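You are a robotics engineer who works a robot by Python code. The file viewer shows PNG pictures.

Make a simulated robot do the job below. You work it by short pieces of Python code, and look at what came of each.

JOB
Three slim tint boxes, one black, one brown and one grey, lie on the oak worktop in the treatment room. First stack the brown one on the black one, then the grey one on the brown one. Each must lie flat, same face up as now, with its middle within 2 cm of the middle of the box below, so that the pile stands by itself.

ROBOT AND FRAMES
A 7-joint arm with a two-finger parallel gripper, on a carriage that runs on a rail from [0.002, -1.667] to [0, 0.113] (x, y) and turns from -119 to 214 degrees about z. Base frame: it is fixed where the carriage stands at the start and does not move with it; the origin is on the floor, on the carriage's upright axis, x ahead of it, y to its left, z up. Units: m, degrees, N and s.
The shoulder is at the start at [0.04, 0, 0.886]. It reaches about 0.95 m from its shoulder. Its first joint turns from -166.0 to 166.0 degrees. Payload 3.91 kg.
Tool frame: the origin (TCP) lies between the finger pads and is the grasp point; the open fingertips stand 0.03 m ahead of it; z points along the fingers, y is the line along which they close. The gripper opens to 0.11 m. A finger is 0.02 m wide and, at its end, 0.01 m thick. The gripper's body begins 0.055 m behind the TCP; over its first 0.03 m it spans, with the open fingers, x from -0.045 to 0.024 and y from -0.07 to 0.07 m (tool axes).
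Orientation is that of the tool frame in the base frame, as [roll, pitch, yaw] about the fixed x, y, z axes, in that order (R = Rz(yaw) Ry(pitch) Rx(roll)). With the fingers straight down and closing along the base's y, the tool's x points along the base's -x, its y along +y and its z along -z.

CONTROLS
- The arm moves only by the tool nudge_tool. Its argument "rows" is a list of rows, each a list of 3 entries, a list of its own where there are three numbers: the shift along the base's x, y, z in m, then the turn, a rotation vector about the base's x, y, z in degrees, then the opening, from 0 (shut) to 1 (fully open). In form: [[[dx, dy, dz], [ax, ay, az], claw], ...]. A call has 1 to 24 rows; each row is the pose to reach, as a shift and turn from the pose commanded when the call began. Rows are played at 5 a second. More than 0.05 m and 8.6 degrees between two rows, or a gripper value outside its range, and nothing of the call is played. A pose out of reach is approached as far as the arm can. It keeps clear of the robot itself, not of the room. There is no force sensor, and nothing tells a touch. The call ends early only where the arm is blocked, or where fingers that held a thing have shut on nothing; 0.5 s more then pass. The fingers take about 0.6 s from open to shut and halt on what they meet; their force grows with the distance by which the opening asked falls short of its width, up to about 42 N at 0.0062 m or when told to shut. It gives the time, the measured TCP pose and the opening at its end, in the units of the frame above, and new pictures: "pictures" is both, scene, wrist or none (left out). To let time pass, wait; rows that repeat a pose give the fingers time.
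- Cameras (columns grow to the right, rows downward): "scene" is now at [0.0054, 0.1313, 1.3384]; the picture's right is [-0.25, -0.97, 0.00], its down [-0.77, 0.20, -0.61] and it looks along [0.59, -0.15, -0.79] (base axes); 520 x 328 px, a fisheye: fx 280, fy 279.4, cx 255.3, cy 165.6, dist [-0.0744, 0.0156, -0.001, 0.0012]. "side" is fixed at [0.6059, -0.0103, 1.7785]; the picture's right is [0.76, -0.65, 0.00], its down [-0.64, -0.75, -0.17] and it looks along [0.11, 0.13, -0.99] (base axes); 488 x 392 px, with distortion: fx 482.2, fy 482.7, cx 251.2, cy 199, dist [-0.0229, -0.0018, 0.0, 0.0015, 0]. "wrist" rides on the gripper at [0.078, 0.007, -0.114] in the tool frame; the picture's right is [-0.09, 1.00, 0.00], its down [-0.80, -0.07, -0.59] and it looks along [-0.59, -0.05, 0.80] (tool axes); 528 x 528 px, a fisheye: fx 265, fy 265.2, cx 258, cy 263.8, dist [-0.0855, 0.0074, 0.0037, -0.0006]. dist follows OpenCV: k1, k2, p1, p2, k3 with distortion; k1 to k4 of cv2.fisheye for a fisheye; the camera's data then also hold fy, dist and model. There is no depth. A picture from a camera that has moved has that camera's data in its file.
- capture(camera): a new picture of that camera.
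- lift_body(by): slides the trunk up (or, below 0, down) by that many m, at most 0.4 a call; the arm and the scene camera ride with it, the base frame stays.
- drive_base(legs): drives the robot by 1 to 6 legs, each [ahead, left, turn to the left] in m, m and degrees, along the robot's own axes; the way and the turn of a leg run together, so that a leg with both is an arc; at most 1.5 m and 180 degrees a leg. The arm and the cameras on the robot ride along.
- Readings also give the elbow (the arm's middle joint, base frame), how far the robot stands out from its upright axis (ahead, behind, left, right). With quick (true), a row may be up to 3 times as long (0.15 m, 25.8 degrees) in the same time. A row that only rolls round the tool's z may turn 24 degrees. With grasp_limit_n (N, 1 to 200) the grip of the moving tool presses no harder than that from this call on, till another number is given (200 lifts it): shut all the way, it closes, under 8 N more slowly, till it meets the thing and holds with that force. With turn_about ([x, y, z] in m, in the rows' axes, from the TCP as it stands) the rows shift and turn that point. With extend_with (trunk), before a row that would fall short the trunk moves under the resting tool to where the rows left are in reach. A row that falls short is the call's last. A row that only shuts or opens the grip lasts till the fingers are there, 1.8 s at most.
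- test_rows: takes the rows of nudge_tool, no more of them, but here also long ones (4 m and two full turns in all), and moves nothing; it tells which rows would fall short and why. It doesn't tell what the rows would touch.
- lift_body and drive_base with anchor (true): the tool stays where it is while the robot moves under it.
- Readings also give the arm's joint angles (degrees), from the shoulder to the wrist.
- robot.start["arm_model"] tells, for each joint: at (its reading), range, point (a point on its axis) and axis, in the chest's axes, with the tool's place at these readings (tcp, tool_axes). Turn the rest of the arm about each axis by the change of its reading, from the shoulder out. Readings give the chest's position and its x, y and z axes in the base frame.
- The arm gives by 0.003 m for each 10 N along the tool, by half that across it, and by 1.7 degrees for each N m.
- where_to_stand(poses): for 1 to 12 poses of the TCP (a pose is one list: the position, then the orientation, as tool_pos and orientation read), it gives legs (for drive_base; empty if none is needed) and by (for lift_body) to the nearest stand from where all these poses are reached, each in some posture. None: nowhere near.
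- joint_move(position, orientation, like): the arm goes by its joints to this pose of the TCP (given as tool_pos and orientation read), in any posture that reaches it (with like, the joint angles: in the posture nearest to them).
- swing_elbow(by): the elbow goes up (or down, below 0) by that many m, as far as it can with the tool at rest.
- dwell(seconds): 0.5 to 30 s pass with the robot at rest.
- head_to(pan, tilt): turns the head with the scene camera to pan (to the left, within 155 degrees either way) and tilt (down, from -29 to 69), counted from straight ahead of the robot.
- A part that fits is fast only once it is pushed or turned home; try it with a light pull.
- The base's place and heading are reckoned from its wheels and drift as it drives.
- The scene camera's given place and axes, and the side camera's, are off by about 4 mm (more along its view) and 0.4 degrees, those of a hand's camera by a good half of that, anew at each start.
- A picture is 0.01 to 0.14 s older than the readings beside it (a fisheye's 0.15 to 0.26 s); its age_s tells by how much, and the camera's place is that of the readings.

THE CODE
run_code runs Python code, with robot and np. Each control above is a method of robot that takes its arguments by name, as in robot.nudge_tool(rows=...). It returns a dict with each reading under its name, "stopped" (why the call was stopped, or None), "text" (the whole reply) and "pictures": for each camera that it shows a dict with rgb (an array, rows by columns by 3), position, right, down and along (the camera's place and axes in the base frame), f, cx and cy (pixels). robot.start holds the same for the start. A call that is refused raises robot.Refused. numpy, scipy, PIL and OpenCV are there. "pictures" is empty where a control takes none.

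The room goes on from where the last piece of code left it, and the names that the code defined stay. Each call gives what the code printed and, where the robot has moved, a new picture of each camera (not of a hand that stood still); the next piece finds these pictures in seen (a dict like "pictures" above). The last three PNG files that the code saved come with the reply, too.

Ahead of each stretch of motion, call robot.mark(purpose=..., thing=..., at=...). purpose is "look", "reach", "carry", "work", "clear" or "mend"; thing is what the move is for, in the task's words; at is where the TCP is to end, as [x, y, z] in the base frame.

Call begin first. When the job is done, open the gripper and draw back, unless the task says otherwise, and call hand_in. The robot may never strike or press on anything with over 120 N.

Request:
begin()

```text
The code runs in /workdir/runs/start0.
t: 0.0
tool_pos: [0.5066, 0.0027, 1.2174]
orientation: [180.0, 0.0, 179.9]
finger_gap: 0.11
joint angles: [-0.3, 18.6, 0.0, 46.1, 0.0, 115.2, 0.3]
elbow: [0.1935, 0.0001, 1.2345]
trunk travel left (down, up): [-0.331, 0.259]
robot x, y, heading: [0.0007, -0.0001, 0.1]
stands out: [0.552, 0.209, 0.324, 1.877]
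chest position: [0.0, 0.0009, 0.8861]
chest axes: [[1.0, 0.0, 0.0], [0.0, 1.0, 0.0], [0.0, 0.0, 1.0]]
head pan, tilt: [-14.4, 52.6]
at 0 s; pictures: scene, wrist, side
```

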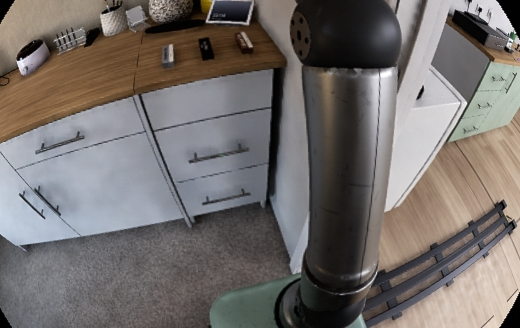

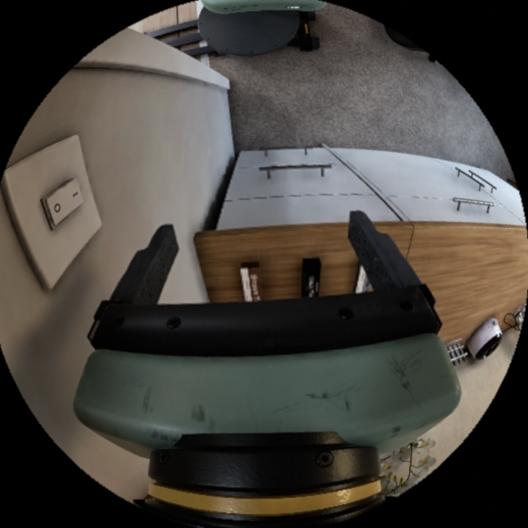

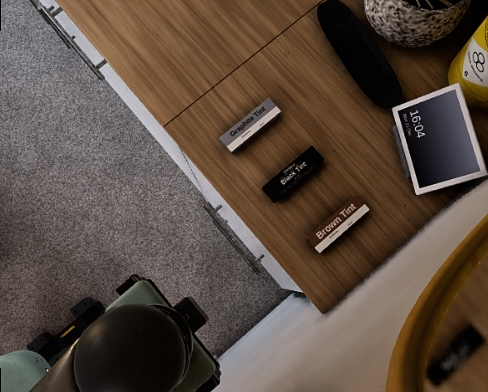

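```python
import cv2, json
from PIL import Image
S=robot.start
print(S.keys())
for k,v in S.items():
    if k not in('pictures','text'): print(k,v)
for n,p in S['pictures'].items():
    print(n,{k:v for k,v in p.items() if k!='rgb'})
def crop(p,box,s,name):
    im=Image.fromarray(np.array(p['rgb']).astype(np.uint8)).crop(box)
    im=im.resize((im.width*s,im.height*s),Image.BICUBIC); im.save(name)
crop(S['pictures']['side'],(200,80,400,280),5,'a.png')
crop(S['pictures']['scene'],(130,0,310,110),6,'b.png')
crop(S['pictures']['wrist'],(180,200,420,320),5,'c.png')
```

```text
dict_keys(['stopped', 'text', 't', 'tool_pos', 'orientation', 'finger_gap', 'joint angles', 'elbow', 'trunk travel left (down, up)', 'robot x, y, heading', 'stands out', 'chest position', 'chest axes', 'head pan, tilt', 'pictures', 'arm_model'])
stopped None
t 0.0
tool_pos [0.5066, 0.0027, 1.2174]
orientation [180.0, 0.0, 179.9]
finger_gap 0.11
joint angles [-0.3, 18.6, 0.0, 46.1, 0.0, 115.2, 0.3]
elbow [0.1935, 0.0001, 1.2345]
trunk travel left (down, up) [-0.331, 0.259]
robot x, y, heading [0.0007, -0.0001, 0.1]
stands out [0.552, 0.209, 0.324, 1.877]
chest position [0.0, 0.0009, 0.8861]
chest axes [[1.0, 0.0, 0.0], [0.0, 1.0, 0.0], [0.0, 0.0, 1.0]]
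head pan, tilt [-14.4, 52.6]
arm_model {'at': [-0.3, 18.57, 0.01, 46.15, 0.0, 115.16, 0.31], 'range': [[-164.0, 164.0], [-84.0, 118.0], [-147.0, 147.0], [2.0, 147.0], [-164.0, 164.0], [-115.0, 115.0], [-172.0, 172.0]], 'point': [[0.04, 0.0, -0.16], [0.04, 0.0, 0.0], [0.0763, 0.0002, 0.1081], [0.1968, 0.0008, 0.3482], [0.2849, 0.0013, 0.4316], [0.5062, 0.0025, 0.5361], [0.5064, 0.0025, 0.4661]], 'axis': [[0.0, 0.0, -1.0], [-0.0053, 1.0, 0.0], [0.3184, 0.0017, 0.9479], [-0.0055, 1.0, 0.0001], [0.9042, 0.0049, 0.4271], [-0.0054, 1.0, 0.0], [0.0021, 0.0, -1.0]], 'slides': [False, False, False, False, False, False, False], 'tcp': [0.5066, 0.0025, 0.3311], 'tool_axes': [[-1.0, 0.0, -0.0021], [0.0, 1.0, 0.0], [0.0021, 0.0, -1.0]]}
scene {'position': array([0.0054, 0.1313, 1.3384]), 'right': array([-0.2485, -0.9686,  0.    ]), 'down': array([-0.7694,  0.1974, -0.6075]), 'along': array([ 0.5884, -0.1509, -0.7943]), 'f': 280.0, 'cx': 255.3, 'cy': 165.6, 'fy': 279.4, 'dist': array([-0.0744,  0.0156, -0.001 ,  0.0012]), 'model': 'fisheye', 'age_s': 0.186}
wrist {'position': array([0.4288, 0.0095, 1.3306]), 'right': array([8.730e-02, 9.962e-01, 7.000e-04]), 'down': array([ 0.7994, -0.0704,  0.5966]), 'along': array([ 0.5944, -0.0515, -0.8026]), 'f': 265.0, 'cx': 258.0, 'cy': 263.8, 'fy': 265.2, 'dist': array([-0.0855,  0.0074,  0.0037, -0.0006]), 'model': 'fisheye', 'age_s': 0.171}
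side {'position': array([ 0.6059, -0.0103,  1.7785]), 'right': array([ 0.7619, -0.6477,  0.    ]), 'down': array([-0.6381, -0.7507, -0.1709]), 'along': array([ 0.1107,  0.1302, -0.9853]), 'f': 482.2, 'cx': 251.2, 'cy': 199.0, 'fy': 482.7, 'dist': array([-0.0229, -0.0018,  0.    ,  0.0015,  0.    ]), 'model': 'radial', 'age_s': 0.025}
at 0 s; pictures: a.png, b.png, c.png
```

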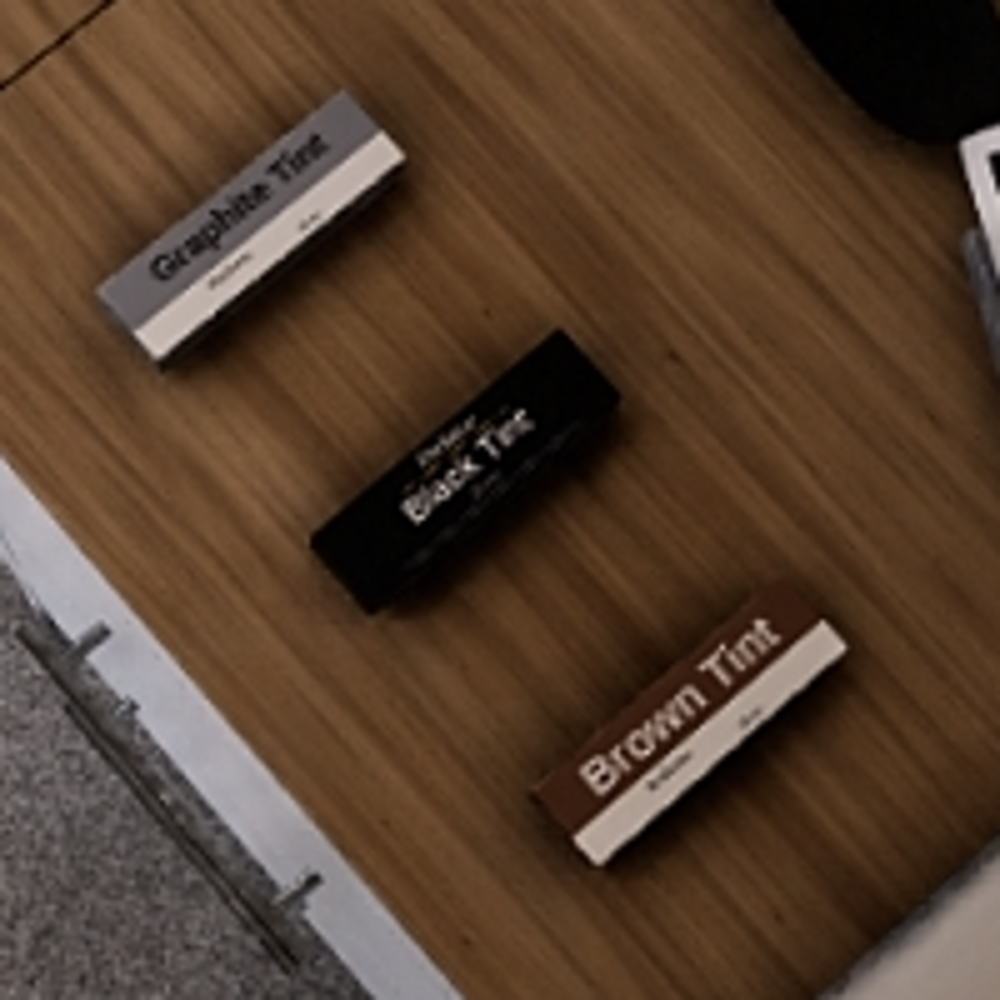

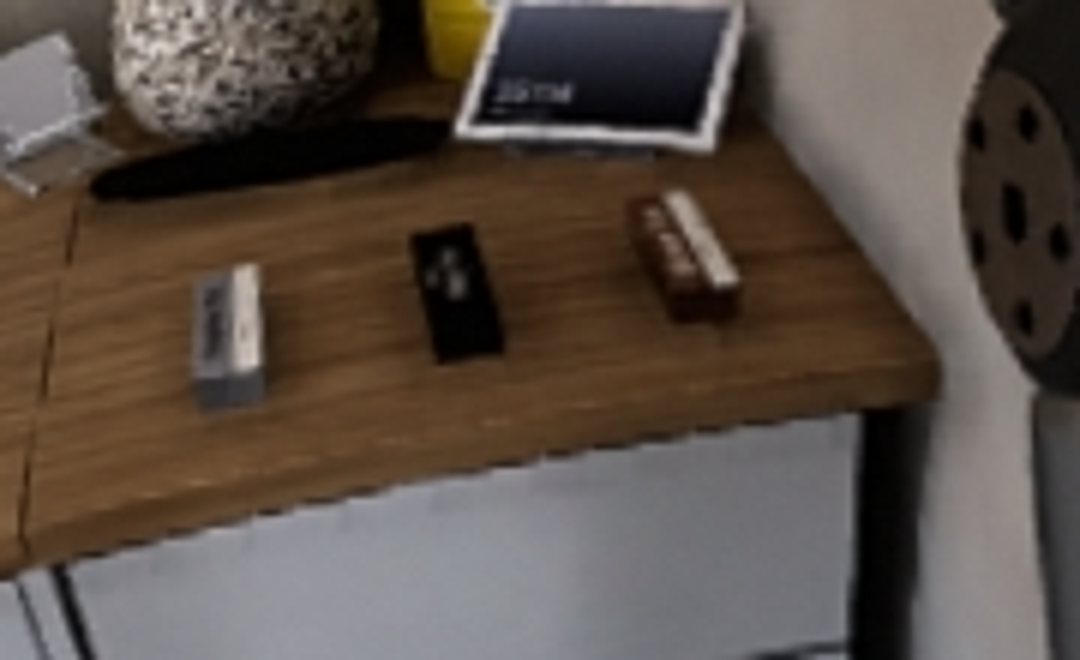

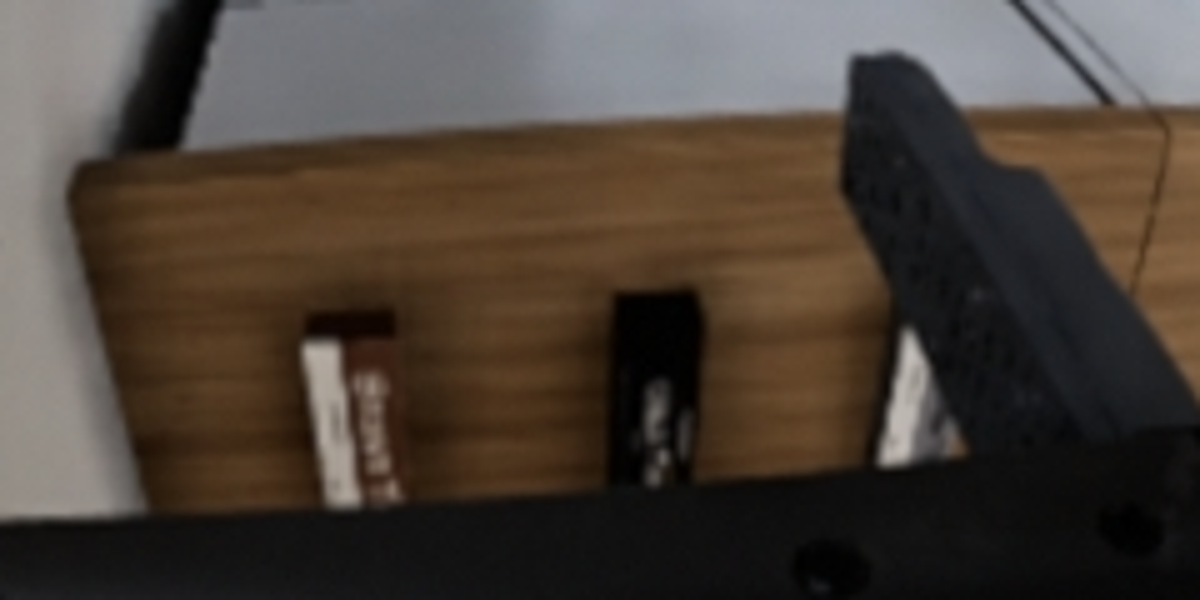

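```python
def KD(p):
    return np.array([[p['f'],0,p['cx']],[0,p.get('fy',p['f']),p['cy']],[0,0,1.]]),np.array(p['dist'],float)
def RC(p): 
    M=np.array([p['right'],p['down'],p['along']],float); u,s,vt=np.linalg.svd(M); return u@vt
def ray(p,uv):
    K,D=KD(p); a=np.array(uv,float).reshape(1,1,2)
    n=(cv2.fisheye.undistortPoints(a,K,D) if p['model']=='fisheye' else cv2.undistortPoints(a,K,D)).ravel()
    d=RC(p).T@np.array([n[0],n[1],1]); return np.array(p['position'],float),d/np.linalg.norm(d)
def proj(p,X):
    K,D=KD(p); X=np.atleast_2d(np.array(X,float)); c=((X-p['position'])@RC(p).T).reshape(-1,1,3)
    if p['model']=='fisheye': uv,_=cv2.fisheye.projectPoints(c,np.zeros(3),np.zeros(3),K,D)
    else: uv,_=cv2.projectPoints(c,np.zeros(3),np.zeros(3),K,D)
    return uv.reshape(-1,2)
def tri(obs):
    A=np.zeros((3,3));b=np.zeros(3);rs=[]
    for p,uv in obs:
        o,d=ray(p,uv);M=np.eye(3)-np.outer(d,d);A+=M;b+=M@o;rs.append((o,M))
    X=np.linalg.solve(A,b);return X.round(4),[round(np.linalg.norm(M@(X-o)),4) for o,M in rs]
def onz(p,uv,z):
    o,d=ray(p,uv);return o+d*(z-o[2])/d[2]
P0=S['pictures'];sd,sc,wr=P0['side'],P0['scene'],P0['wrist']
def uc(uv,org,s): return ((uv[0]+.5)/s-.5+org[0],(uv[1]+.5)/s-.5+org[1])
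A=lambda *uv:(sd,uc(uv,(200,80),5));B=lambda *uv:(sc,uc(uv,(130,0),6));C=lambda *uv:(wr,uc(uv,(180,200),5))
print('grey')
for a,b in [((97,291),(193,379)),((158,360),(262,368)),((406,157),(259,264)),((343,90),(197,273))]: print(tri([A(*a),B(*b)]))
print('black')
for a,b in [((310,541),(432,332)),((368,609),(503,323)),((620,397),(472,223)),((558,328),(410,232))]: print(tri([A(*a),B(*b)]))
print('brown')
for a,b in [((533,790),(669,293)),((598,866),(740,283)),((848,646),(683,190)),((785,575),(628,199))]: print(tri([A(*a),B(*b)]))
print(tri([A(598,866),B(740,283),C(303,340)]))
print(tri([A(598,866),C(303,340)]))
print('corner',tri([(sd,(324,314)),B(938,355),C(70,195)]))
print('seam',tri([(sd,(164,126)),B(22,540),C(1168,132)]))
```

```text
grey
(array([0.728 , 0.2238, 0.9432]), [np.float64(0.0011), np.float64(0.0011)])
(array([0.7286, 0.19  , 0.9405]), [np.float64(0.0005), np.float64(0.0005)])
(array([0.8458, 0.1899, 0.9434]), [np.float64(0.0011), np.float64(0.0011)])
(array([0.8441, 0.2237, 0.9469]), [np.float64(0.0016), np.float64(0.0016)])
black
(array([0.727 , 0.1049, 0.9427]), [np.float64(0.0013), np.float64(0.0013)])
(array([0.7266, 0.0717, 0.9414]), [np.float64(0.0003), np.float64(0.0003)])
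(array([0.8448, 0.0724, 0.9446]), [np.float64(0.0009), np.float64(0.0009)])
(array([0.8446, 0.1059, 0.9455]), [np.float64(0.0013), np.float64(0.0013)])
brown
(array([ 0.7287, -0.0123,  0.9433]), [np.float64(0.0011), np.float64(0.0011)])
(array([ 0.7281, -0.0472,  0.9445]), [np.float64(0.0004), np.float64(0.0004)])
(array([ 0.8453, -0.0454,  0.9468]), [np.float64(0.0016), np.float64(0.0016)])
(array([ 0.8458, -0.0136,  0.9451]), [np.float64(0.0005), np.float64(0.0005)])
(array([ 0.7264, -0.0478,  0.9429]), [np.float64(0.0018), np.float64(0.0025), np.float64(0.0039)])
(array([ 0.7294, -0.0492,  0.933 ]), [np.float64(0.0012), np.float64(0.0012)])
corner (array([ 0.6658, -0.1307,  0.924 ]), [np.float64(0.0022), np.float64(0.0021), np.float64(0.0032)])
seam (array([0.6695, 0.3157, 0.9109]), [np.float64(0.0012), np.float64(0.0007), np.float64(0.0018)])
at 0 s; pictures: none, as the robot has not moved
```

```python
crop(wr,(0,0,528,528),2,'a.png')
crop(sc,(180,0,520,328),3,'b.png')
crop(sd,(0,0,488,392),2,'c.png')
def onax(p,uv,ax,v):
    o,d=ray(p,uv);return (o+d*(v-o[ax])/d[ax]).round(4)
for uv in [(203,411),(264,403),(438,362),(504,352),(673,323),(738,316)]:
    print(onax(*B(*uv),0,0.728))
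for uv in [(193,379),(262,368),(669,293),(740,283)]:
    print('top',onax(*B(*uv),0,0.728))
for uv in [(307,313),(393,310),(303,340),(397,337),(615,293),(697,290)]:
    print('w',onax(*C(*uv),0,0.728))
from scipy.spatial.transform import Rotation as Rot
R0=Rot.from_euler('xyz',S['orientation'],degrees=True).as_matrix()
for uv in [(75,405),(461,385),(92,352),(442,338),(88,338),(441,326),(103,302),(430,290),(166,225),(357,211)]:
    o,d=ray(wr,uv);o=R0.T@(o-S['tool_pos']);d=R0.T@d
    print(uv,[ (o+d*(x-o[0])/d[0]).round(3) for x in (0.035,0.024,0.01,0)])
```

```text
[0.728  0.2235 0.9238]
[0.728  0.1929 0.9206]
[0.728  0.1051 0.9244]
[0.728  0.0723 0.9236]
[ 0.728  -0.0125  0.9257]
[ 0.728  -0.0457  0.925 ]
top [0.728  0.2248 0.9434]
top [0.728  0.1905 0.941 ]
top [ 0.728  -0.011   0.9438]
top [ 0.728  -0.0468  0.9445]
w [ 0.728  -0.0495  0.9175]
w [ 0.728  -0.016   0.9196]
w [ 0.728  -0.0501  0.9346]
w [ 0.728  -0.0146  0.9369]
w [0.728  0.07   0.9187]
w [0.728  0.1023 0.9205]
(75, 405) [array([ 0.035, -0.037, -0.102]), array([ 0.024, -0.048, -0.099]), array([ 0.01 , -0.062, -0.095]), array([ 0.   , -0.072, -0.092])]
(461, 385) [array([ 0.035,  0.044, -0.101]), array([ 0.024,  0.054, -0.098]), array([ 0.01 ,  0.066, -0.094]), array([ 0.   ,  0.075, -0.091])]
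(92, 352) [array([ 0.035, -0.037, -0.086]), array([ 0.024, -0.048, -0.079]), array([ 0.01 , -0.063, -0.071]), array([ 0.   , -0.073, -0.064])]
(442, 338) [array([ 0.035,  0.044, -0.088]), array([ 0.024,  0.054, -0.081]), array([ 0.01 ,  0.066, -0.073]), array([ 0.   ,  0.075, -0.067])]
(88, 338) [array([ 0.035, -0.041, -0.082]), array([ 0.024, -0.053, -0.074]), array([ 0.01 , -0.068, -0.064]), array([ 0.   , -0.079, -0.057])]
(441, 326) [array([ 0.035,  0.046, -0.084]), array([ 0.024,  0.056, -0.077]), array([ 0.01 ,  0.068, -0.068]), array([ 0.   ,  0.077, -0.061])]
(103, 302) [array([ 0.035, -0.042, -0.069]), array([ 0.024, -0.054, -0.057]), array([ 0.01 , -0.07 , -0.042]), array([ 0.   , -0.081, -0.032])]
(430, 290) [array([ 0.035,  0.048, -0.072]), array([ 0.024,  0.059, -0.062]), array([ 0.01 ,  0.073, -0.048]), array([ 0.   ,  0.082, -0.039])]
(166, 225) [array([ 0.035, -0.033, -0.026]), array([ 0.024, -0.043, -0.003]), array([ 0.01 , -0.056,  0.025]), array([ 0.   , -0.066,  0.046])]
(357, 211) [array([ 0.035,  0.041, -0.026]), array([ 0.024,  0.05 , -0.003]), array([0.01 , 0.061, 0.025]), array([0.   , 0.069, 0.045])]
at 0 s; pictures: a.png, b.png, c.png
```

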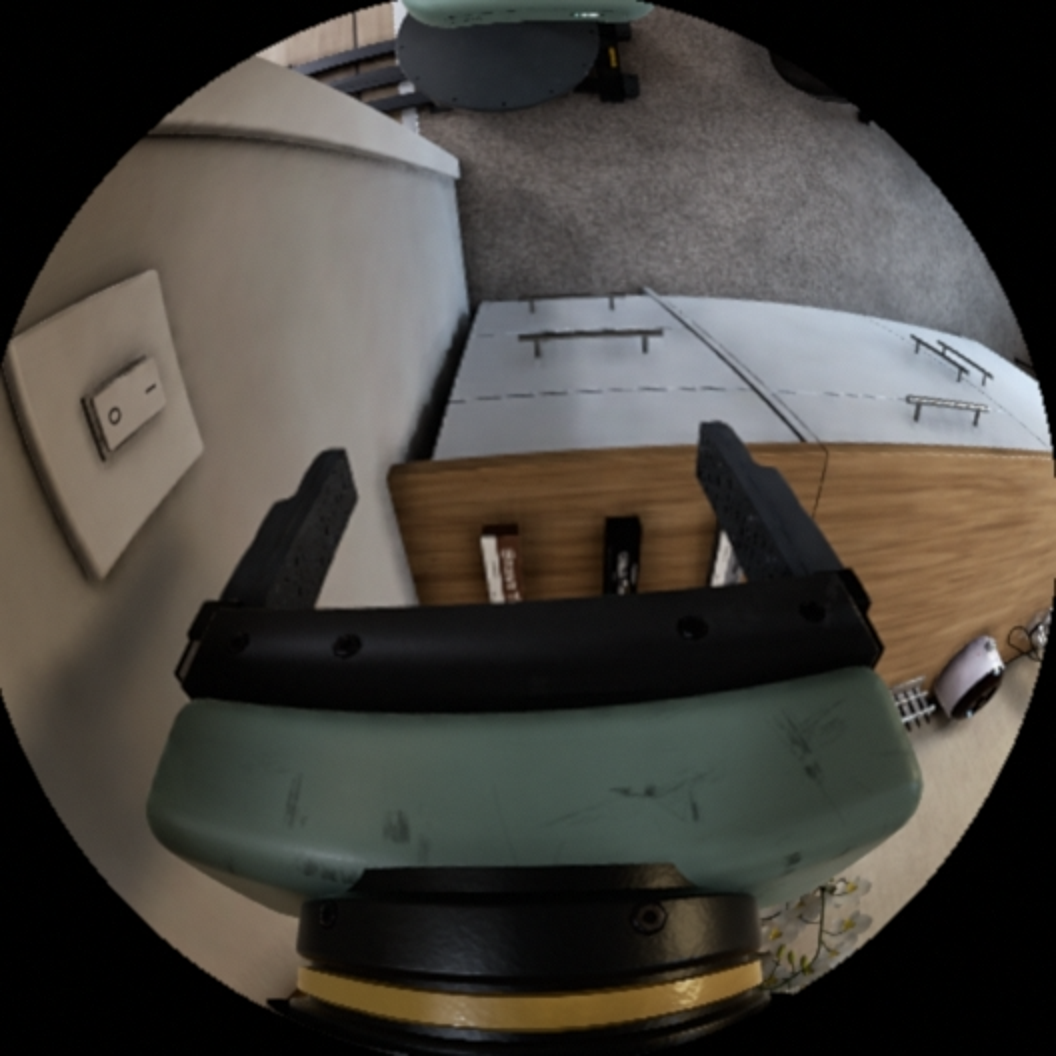

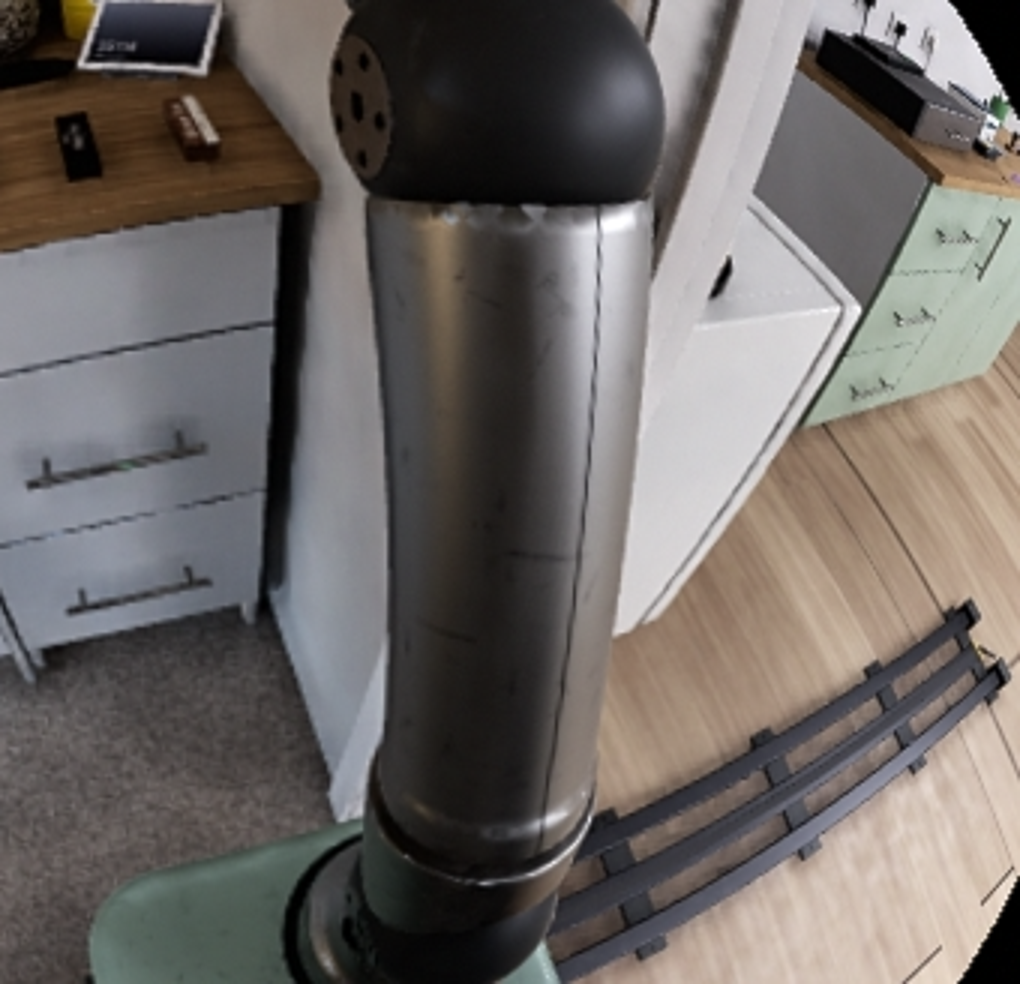

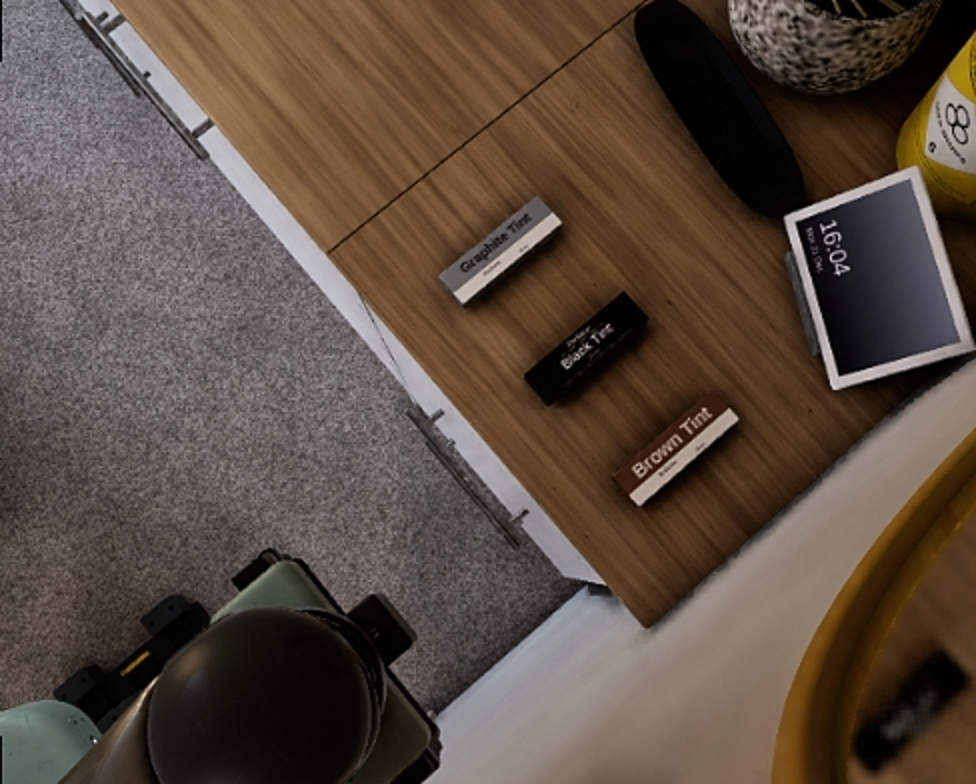

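```python
print('floor/wall',onz(sd,(219,358),0),onz(sd,(292,294),0),onz(wr,(229,95),0),onz(wr,(235,152),0),onz(sc,(180+272/3,602/3),0),onz(sc,(180+328/3,785/3),0))
print('worktop right edge',onz(sd,(324,314),.92),onz(sd,(487,180),.92))
for uv in [(387,390),(395,350),(410,315),(440,262),(487,215)]:
    print('mirror',onax(sd,uv,1,-0.135),onax(sd,uv,1,-0.11))
for uv in [(77,135),(101,224),(50,289),(4,172)]:
    print('switch',onax(wr,uv,1,-0.125))
def Rt(t,yaw=0): return Rot.from_euler('z',yaw,degrees=True)*Rot.from_euler('y',-t,degrees=True)*Rot.from_euler('xyz',[180,0,180],degrees=True)
for t in (0,10,15,20,25,30):
    R=Rt(t);z=R.as_matrix()[:,2];e=R.as_euler('xyz',degrees=True)
    ps=[list(map(float,np.r_[np.array([0.787,y,h])-0.022*z,e])) for y in(-0.03,0.089,0.207) for h in (0.932,1.0)]
    r=robot.where_to_stand(poses=ps);print(t,z.round(2),r['text'])
```

```text
floor/wall [ 0.34767158 -0.1371355   0.        ] [ 0.69224544 -0.13677363  0.        ] [ 0.38470763 -0.12714904  0.        ] [ 0.7008479 -0.1304876  0.       ] [ 0.73881725 -0.14453636  0.        ] [ 0.36991379 -0.13721059  0.        ]
worktop right edge [ 0.66743955 -0.13307175  0.92      ] [ 1.05316012 -0.14886174  0.92      ]
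mirror [ 0.6316 -0.135   1.4046] [ 0.6264 -0.11    1.4796]
mirror [ 0.6635 -0.135   1.3453] [ 0.652  -0.11    1.4322]
mirror [ 0.7041 -0.135   1.2945] [ 0.6844 -0.11    1.3915]
mirror [ 0.7889 -0.135   1.213 ] [ 0.7522 -0.11    1.3263]
mirror [ 0.8777 -0.135   1.1972] [ 0.8232 -0.11    1.3138]
switch [ 0.4195 -0.125   1.1664]
switch [ 0.4989 -0.125   1.1664]
switch [ 0.4991 -0.125   1.2465]
switch [ 0.4194 -0.125   1.2457]
0 [ 0.  0. -1.] legs: None
by: None
10 [ 0.17  0.   -0.98] legs: None
by: None
15 [ 0.26  0.   -0.97] legs: None
by: None
20 [ 0.34  0.   -0.94] legs: [[-0.0001, 0.076, 0.0]]
by: 0.2
25 [ 0.42  0.   -0.91] legs: [[-0.0001, 0.076, 0.0]]
by: 0.2
30 [ 0.5   0.   -0.87] legs: [[-0.0001, 0.076, 0.0]]
by: 0.2
at 0 s; pictures: scene, wrist, side
```

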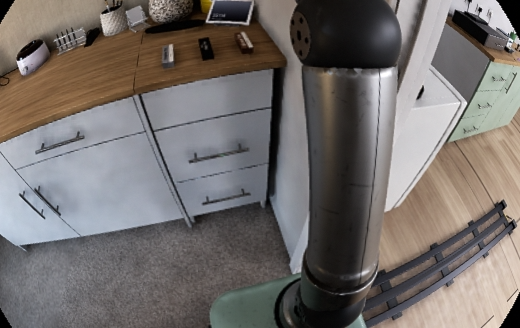

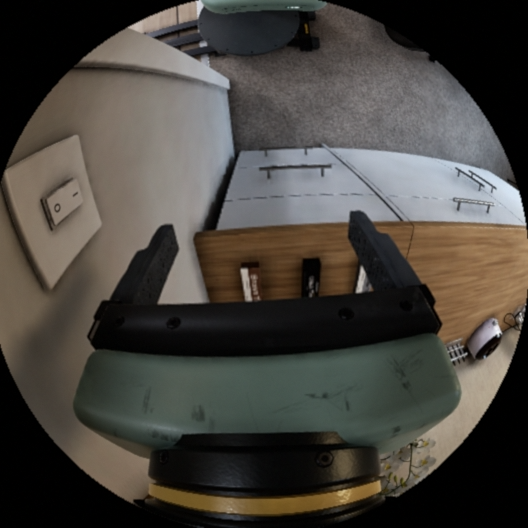

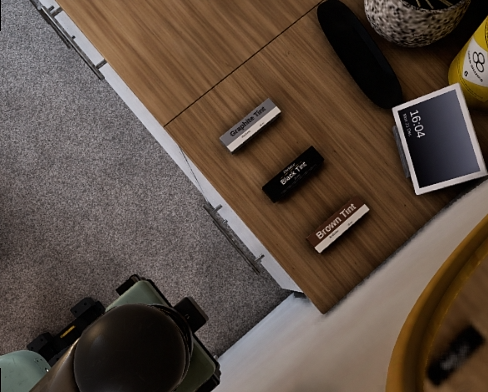

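```python
p0=np.array(S['tool_pos']);Rs=Rot.from_euler('xyz',S['orientation'],degrees=True)
for t in (25,28,30,33,36):
    R=Rt(t);z=R.as_matrix()[:,2];rv=(R*Rs.inv()).as_rotvec(degrees=True)
    tips=[(-0.03,1.0),(-0.03,.928),(-0.03,.98),(.089,.98),(.089,.948),(.089,1.0),(.207,.99),(.207,.928),(.207,.99),(.089,1.0),(.089,.968),(.089,1.02)]
    rows=[[(np.array([0.795,y,h])-0.03*z-p0).tolist(),rv.tolist(),0.6] for y,h in tips]
    r=robot.test_rows(rows=rows);print(t,r['text'],'\n')
```

```text
25 would fall short: row 7, 9, 10, 12 (row 7: the arm is stretched; short by 0.06 m and 0.0 degrees; the last pose is in reach with the trunk moved by 0.15 m; with extend_with the robot looks for a place from which the rows are in reach) 

28 would fall short: row 8, 9 (row 8: joint 4 at its end (1 is at the shoulder); short by 0.049 m and 0.0 degrees; another posture of the arm reaches the last pose; with extend_with the robot looks for a place from which the rows are in reach) 

30 every row is in reach 

33 every row is in reach 

36 every row is in reach
at 0 s; pictures: scene, wrist, side
```

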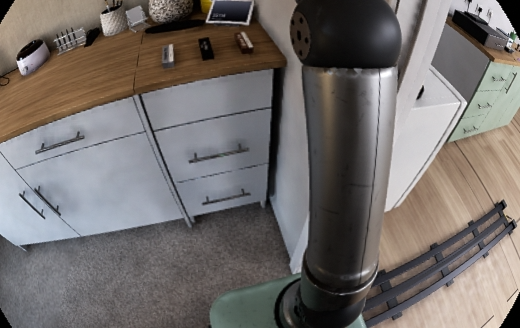

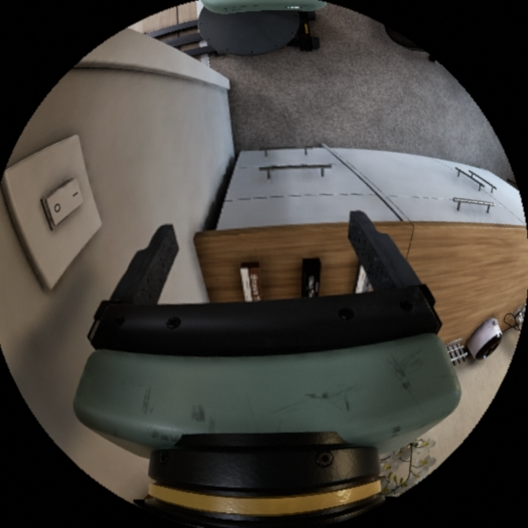

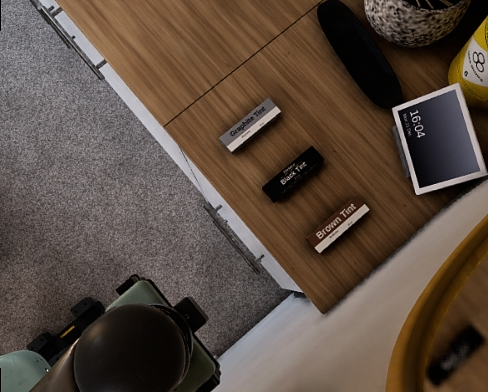

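```python
TILT=34
RG=Rt(TILT);ZG=RG.as_matrix()[:,2]
cmd={'p':p0.copy(),'R':Rs,'g':1.0}
from scipy.special import comb
def bez(P,s):
    n=len(P)-1;return sum(comb(n,i)*(1-s)**(n-i)*s**i*np.array(P[i],float) for i in range(n+1))
def plan(ctrl,R=None,g=None,n=10,gspan=(0,1)):
    R=cmd['R'] if R is None else R; g=cmd['g'] if g is None else g
    P=[cmd['p']]+[np.array(c,float) for c in ctrl]
    ss=np.linspace(0,1,400);pts=np.array([bez(P,s) for s in ss]);L=np.r_[0,np.cumsum(np.linalg.norm(np.diff(pts,axis=0),axis=1))]
    rv=(R*cmd['R'].inv()).as_rotvec(degrees=True);rows=[]
    for i in range(1,n+1):
        u=i/n;e=0.5-0.5*np.cos(np.pi*u)
        p=bez(P,np.interp(e*L[-1],L,ss)) if L[-1]>1e-6 else P[-1]
        w=np.clip((e-gspan[0])/(gspan[1]-gspan[0]),0,1)
        rows.append([(p-cmd['p']).tolist(),(rv*e).tolist(),float(cmd['g']+(g-cmd['g'])*w)])
    return rows
def play(rows,**kw):
    r=robot.nudge_tool(rows=rows,**kw)
    cmd['p']=cmd['p']+np.array(rows[-1][0]);cmd['R']=Rot.from_rotvec(rows[-1][1],degrees=True)*cmd['R'];cmd['g']=rows[-1][2]
    print(r['text']);print('cmd',cmd['p'].round(4),'stopped',r['stopped']);return r
pre=[0.752,-0.031,1.005]
rows=plan([[0.68,-0.015,1.13],pre],RG,0.62,n=12)
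print(robot.test_rows(rows=rows)['text'])
robot.mark(purpose='reach',thing='brown tint box',at=[0.775,-0.031,0.954])
r1=play(rows)
```

```text
every row is in reach
t: 2.9
tool_pos: [0.7527, -0.032, 1.0043]
orientation: [-179.9, 33.9, -179.7]
finger_gap: 0.0681
joint angles: [3.1, 32.9, 0.3, 64.7, 2.0, 48.6, -3.9]
elbow: [0.2767, -0.013, 1.1865]
joints allow a turn about the tool's z of: [200.0, -190.0]
trunk travel left (down, up): [-0.331, 0.259]
robot x, y, heading: [0.0007, -0.0001, 0.1]
stands out: [0.779, 0.209, 0.324, 1.877]
chest position: [0.0001, 0.0009, 0.8861]
chest axes: [[1.0, 0.0, -0.0001], [0.0, 1.0, 0.0], [0.0001, 0.0, 1.0]]
head pan, tilt: [-14.4, 52.6]
cmd [ 0.752 -0.031  1.005] stopped None
at 3 s; pictures: scene, wrist, side
```

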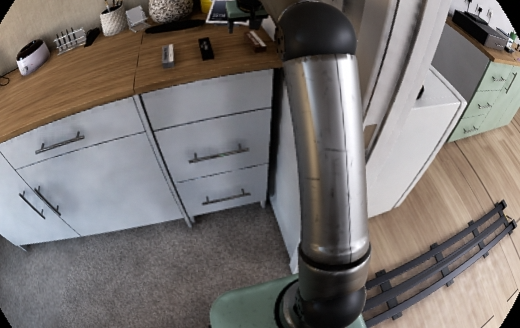

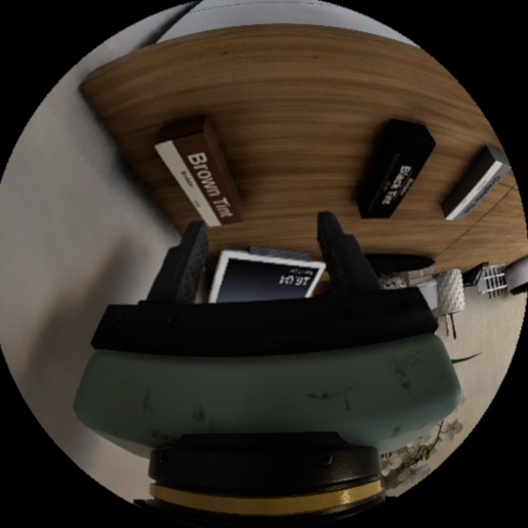

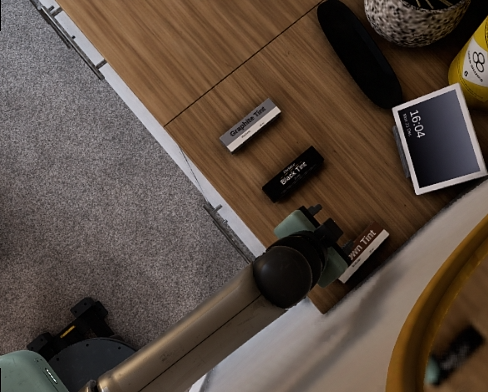

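```python
P1=dict(seen)
c=robot.capture(camera='side');print(c['text'])
crop(c['pictures']['side'],(230,130,430,330),5,'a.png')
crop(P1['wrist'],(130,90,290,250),6,'b.png')
crop(P1['wrist'],(340,90,520,250),6,'c.png')
print({k:v for k,v in P1['wrist'].items() if k!='rgb'})
```

```text
taken
{'position': array([ 0.6252, -0.024 ,  1.0561]), 'right': array([0.0703, 0.9964, 0.0461]), 'down': array([ 0.3342, -0.067 ,  0.9401]), 'along': array([ 0.9399, -0.0507, -0.3377]), 'f': 265.0, 'cx': 258.0, 'cy': 263.8, 'fy': 265.2, 'dist': array([-0.0855,  0.0074,  0.0037, -0.0006]), 'model': 'fisheye', 'age_s': 0.169}
at 3 s; pictures: a.png, b.png, c.png
```

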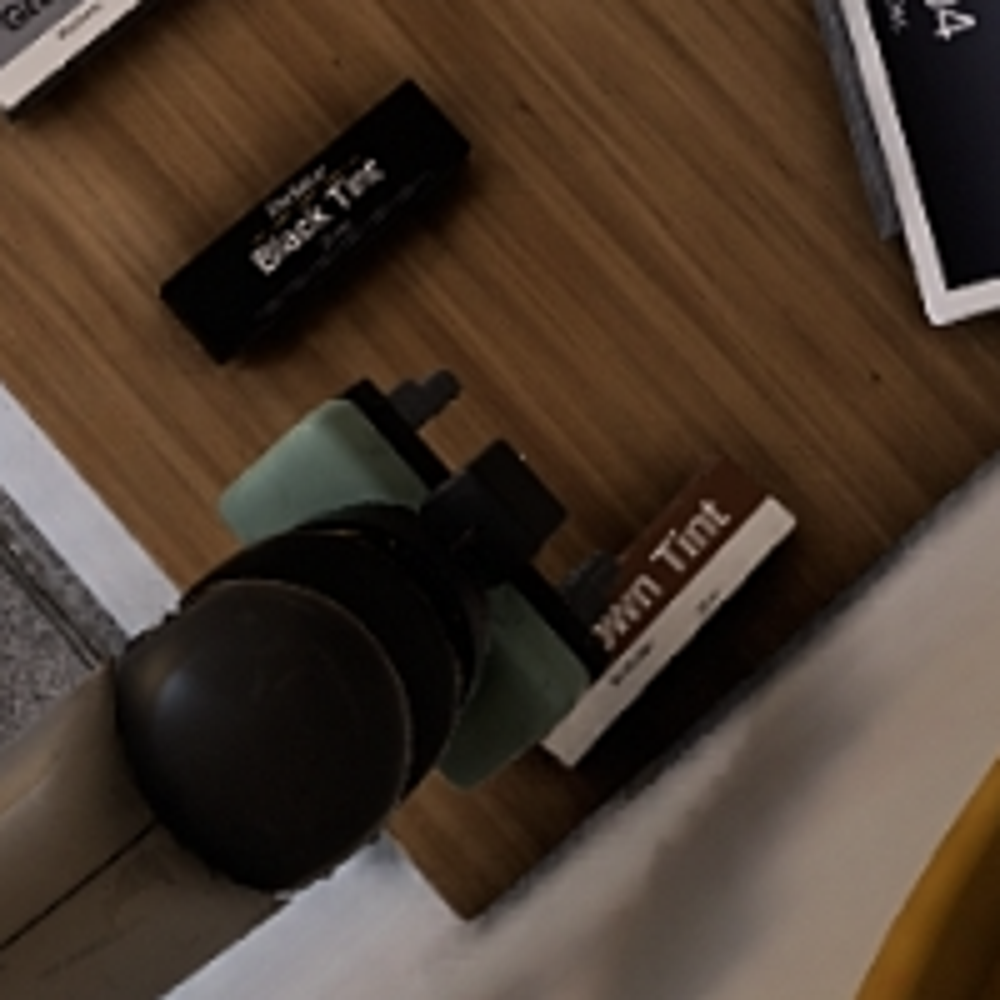

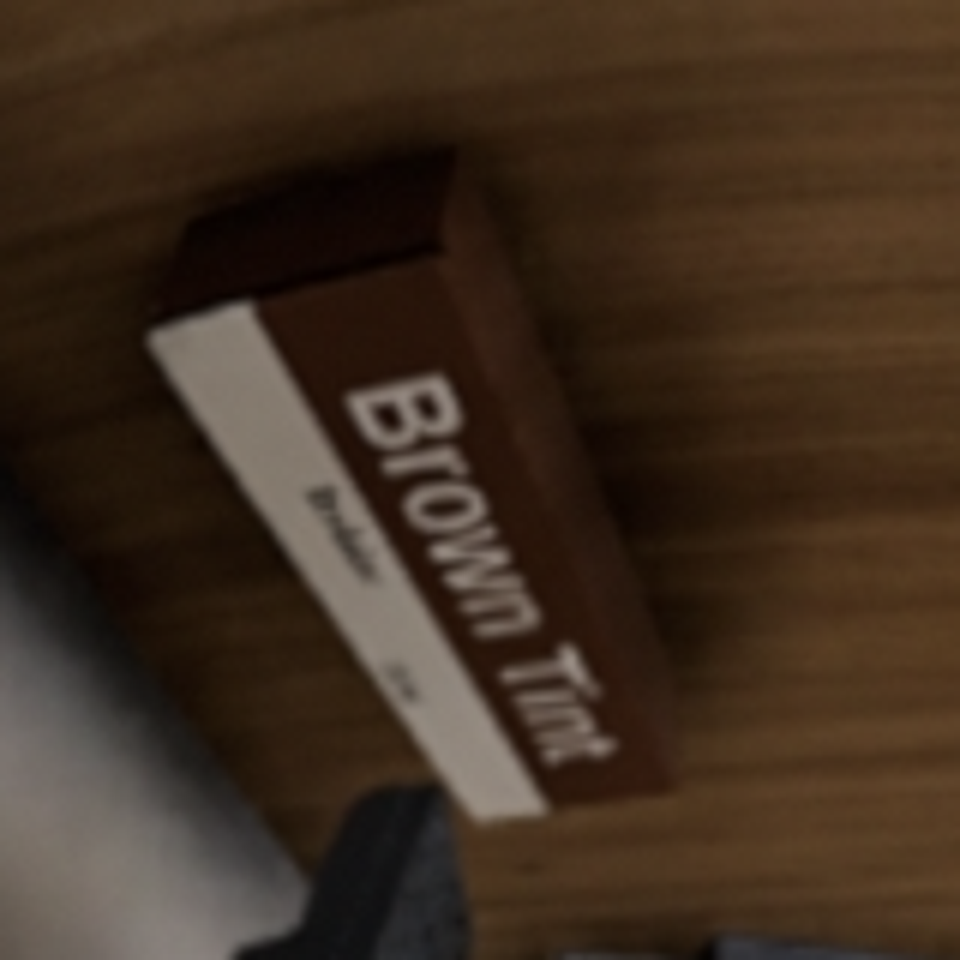

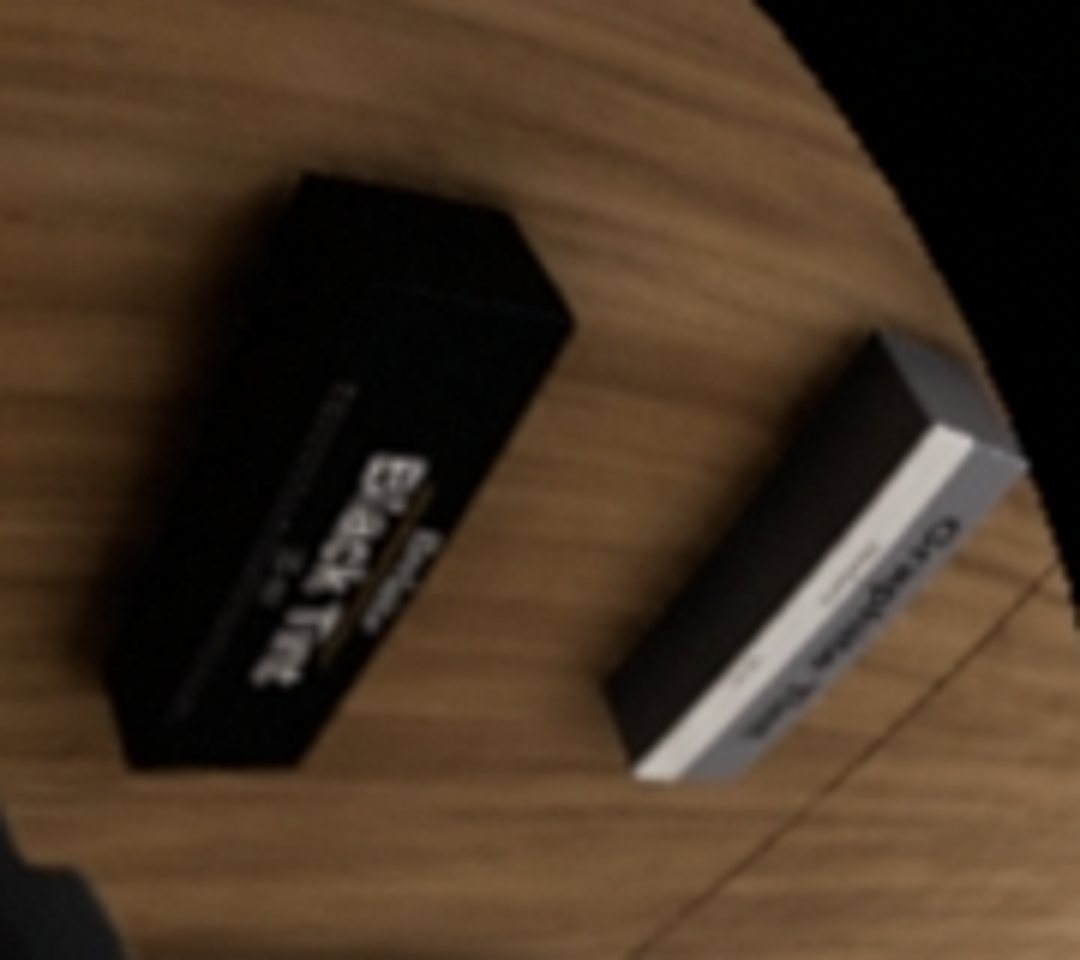

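```python
w1=P1['wrist']
A1=lambda *uv:(sd,uc(uv,(230,130),5));W1=lambda *uv:(w1,uc(uv,(130,90),6));W2=lambda *uv:(w1,uc(uv,(340,90),6))
print('brown')
for a,b in [((571,768),(146,336)),((798,519),(478,823)),((730,456),(672,788))]: print(tri([A1(*a),W1(*b)]))
print('black')
for a,b in [((310,541),(575,322)),((620,397),(130,768)),((558,328),(297,765))]: print(tri([A(*a),W2(*b)]))
print('grey')
for a,b in [((97,291),(1028,463)),((158,360),(939,423)),((406,157),(633,775)),((343,90),(735,782))]: print(tri([A(*a),W2(*b)]))
from scipy.optimize import least_squares
def corner(b,dim,zt,s):
    x,y,a=b;L,W,H=dim;c,sn=np.cos(a),np.sin(a)
    u,v=s[0]*L/2,s[1]*W/2
    return np.array([x+c*u-sn*v,y+sn*u+c*v,zt+H*s[2]])
# box ids: 0 brown new,1 black,2 grey,3 brown old
obs=[(0,(-1,-1,1),A1(571,768)),(0,(1,-1,1),A1(798,519)),(0,(1,1,1),A1(730,456)),
(0,(-1,-1,1),W1(146,336)),(0,(1,-1,1),W1(478,823)),(0,(1,1,1),W1(672,788)),(0,(-1,1,1),W1(440,252)),(0,(-1,1,0),W1(457,150)),(0,(-1,-1,0),W1(190,220)),
(1,(-1,1,1),A(310,541)),(1,(1,-1,1),A(620,397)),(1,(1,1,1),A(558,328)),(1,(-1,-1,1),A(368,609)),
(1,(-1,1,1),W2(575,322)),(1,(1,-1,1),W2(130,768)),(1,(1,1,1),W2(297,765)),(1,(-1,-1,0),W2(305,174)),(1,(-1,1,0),W2(510,213)),(1,(1,-1,0),W2(104,668)),
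(2,(-1,1,1),A(97,291)),(2,(-1,-1,1),A(158,360)),(2,(1,-1,1),A(406,157)),(2,(1,1,1),A(343,90)),
(2,(-1,1,1),W2(1028,463)),(2,(-1,-1,1),W2(939,423)),(2,(1,-1,1),W2(633,775)),(2,(1,1,1),W2(735,782)),(2,(-1,-1,0),W2(878,330)),(2,(1,-1,0),W2(603,688)),
(2,(-1,1,1),B(193,379)),(2,(-1,-1,1),B(262,368)),(2,(1,-1,1),B(259,264)),(2,(1,1,1),B(197,273)),(1,(1,-1,1),B(472,223)),(1,(1,1,1),B(410,232)),(1,(-1,1,0),B(438,362)),(1,(-1,-1,0),B(504,352)),
(3,(-1,1,1),A(533,790)),(3,(-1,-1,1),A(598,866)),(3,(1,-1,1),A(848,646)),(3,(1,1,1),A(785,575)),(3,(-1,-1,1),B(740,283)),(3,(1,-1,1),B(683,190)),
(3,(-1,-1,1),C(303,340)),(3,(-1,1,1),C(397,337)),(3,(-1,-1,0),C(307,313)),(3,(-1,1,0),C(393,310)),(1,(-1,-1,0),C(615,293)),(1,(-1,1,0),C(697,290))]
def adj(p,d):
    q=dict(p);M=RC(p);q['position']=p['position']+M.T@d[:3];M2=Rot.from_rotvec(d[3:]).as_matrix()@M
    q['right'],q['down'],q['along']=M2;return q
def cid(p): return {482.2:0,280.0:1,265.0:2}[p['f']]
sig=np.array([[.004,.004,.006,.007,.007,.007]]*2+[[.0023,.0023,.003,.004,.004,.004]])
def res(x):
    dim=x[:3];zt=x[3];bs=x[4:16].reshape(4,3);ds=x[16:].reshape(3,6);r=[]
    for i,s,(p,uv) in obs: r+=list((proj(adj(p,ds[cid(p)]),corner(bs[i],dim,zt,s))[0]-uv)/0.5)
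    return np.r_[r,(ds/sig).ravel()]
x0=np.r_[.118,.034,.02,.92,.78,-.09,.1,.786,.089,0,.786,.207,0,.786,-.03,0,np.zeros(18)]
o=least_squares(res,x0,x_scale=0.01);X=o.x;sdv=np.sqrt(np.diag(np.linalg.inv(o.jac.T@o.jac)))
np.set_printoptions(suppress=True,precision=4)
print(X[:4],sdv[:4]);print(X[4:16].reshape(4,3)*[1,1,57.3],sdv[4:7]);print(X[16:].reshape(3,6));print(np.sqrt(np.mean(o.fun**2)))
ds=X[16:].reshape(3,6);sda=adj(sd,ds[0]);w1a=adj(w1,ds[2]);w0a=adj(wr,ds[2]);sca=adj(sc,ds[1])
crop(w1,(0,0,264,400),3,'a.png')
crop(P1['side'],(170,180,488,392),4,'b.png')
```

```text
brown
(array([ 0.7339, -0.1073,  0.923 ]), [np.float64(0.0101), np.float64(0.0101)])
(array([ 0.8483, -0.0926,  0.9332]), [np.float64(0.0102), np.float64(0.0102)])
(array([ 0.8437, -0.06  ,  0.9333]), [np.float64(0.0106), np.float64(0.0106)])
black
(array([0.7292, 0.1035, 0.9353]), [np.float64(0.0017), np.float64(0.0017)])
(array([0.8481, 0.0715, 0.9338]), [np.float64(0.0011), np.float64(0.0011)])
(array([0.8485, 0.1053, 0.9334]), [np.float64(0.0012), np.float64(0.0012)])
grey
(array([0.7302, 0.2247, 0.9344]), [np.float64(0.0011), np.float64(0.0011)])
(array([0.7298, 0.1908, 0.9342]), [np.float64(0.0004), np.float64(0.0004)])
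(array([0.8487, 0.1903, 0.9346]), [np.float64(0.0008), np.float64(0.0008)])
(array([0.8482, 0.2244, 0.9354]), [np.float64(0.0013), np.float64(0.0013)])
[0.1223 0.0355 0.0218 0.9079] [0.0008 0.0003 0.0003 0.0022]
[[ 0.7958 -0.0728  6.028 ]
 [ 0.7945  0.0982  1.0763]
 [ 0.7906  0.2221  0.7406]
 [ 0.7975 -0.0195  2.6484]] [0.0023 0.0021 0.0038]
[[ 0.0008  0.0015  0.0083 -0.014   0.0035  0.0281]
 [-0.0016  0.0057 -0.0054  0.0083  0.004   0.0098]
 [-0.0003  0.0058 -0.004  -0.0109 -0.0183  0.0179]]
2.242383592957491
at 3 s; pictures: a.png, b.png
```

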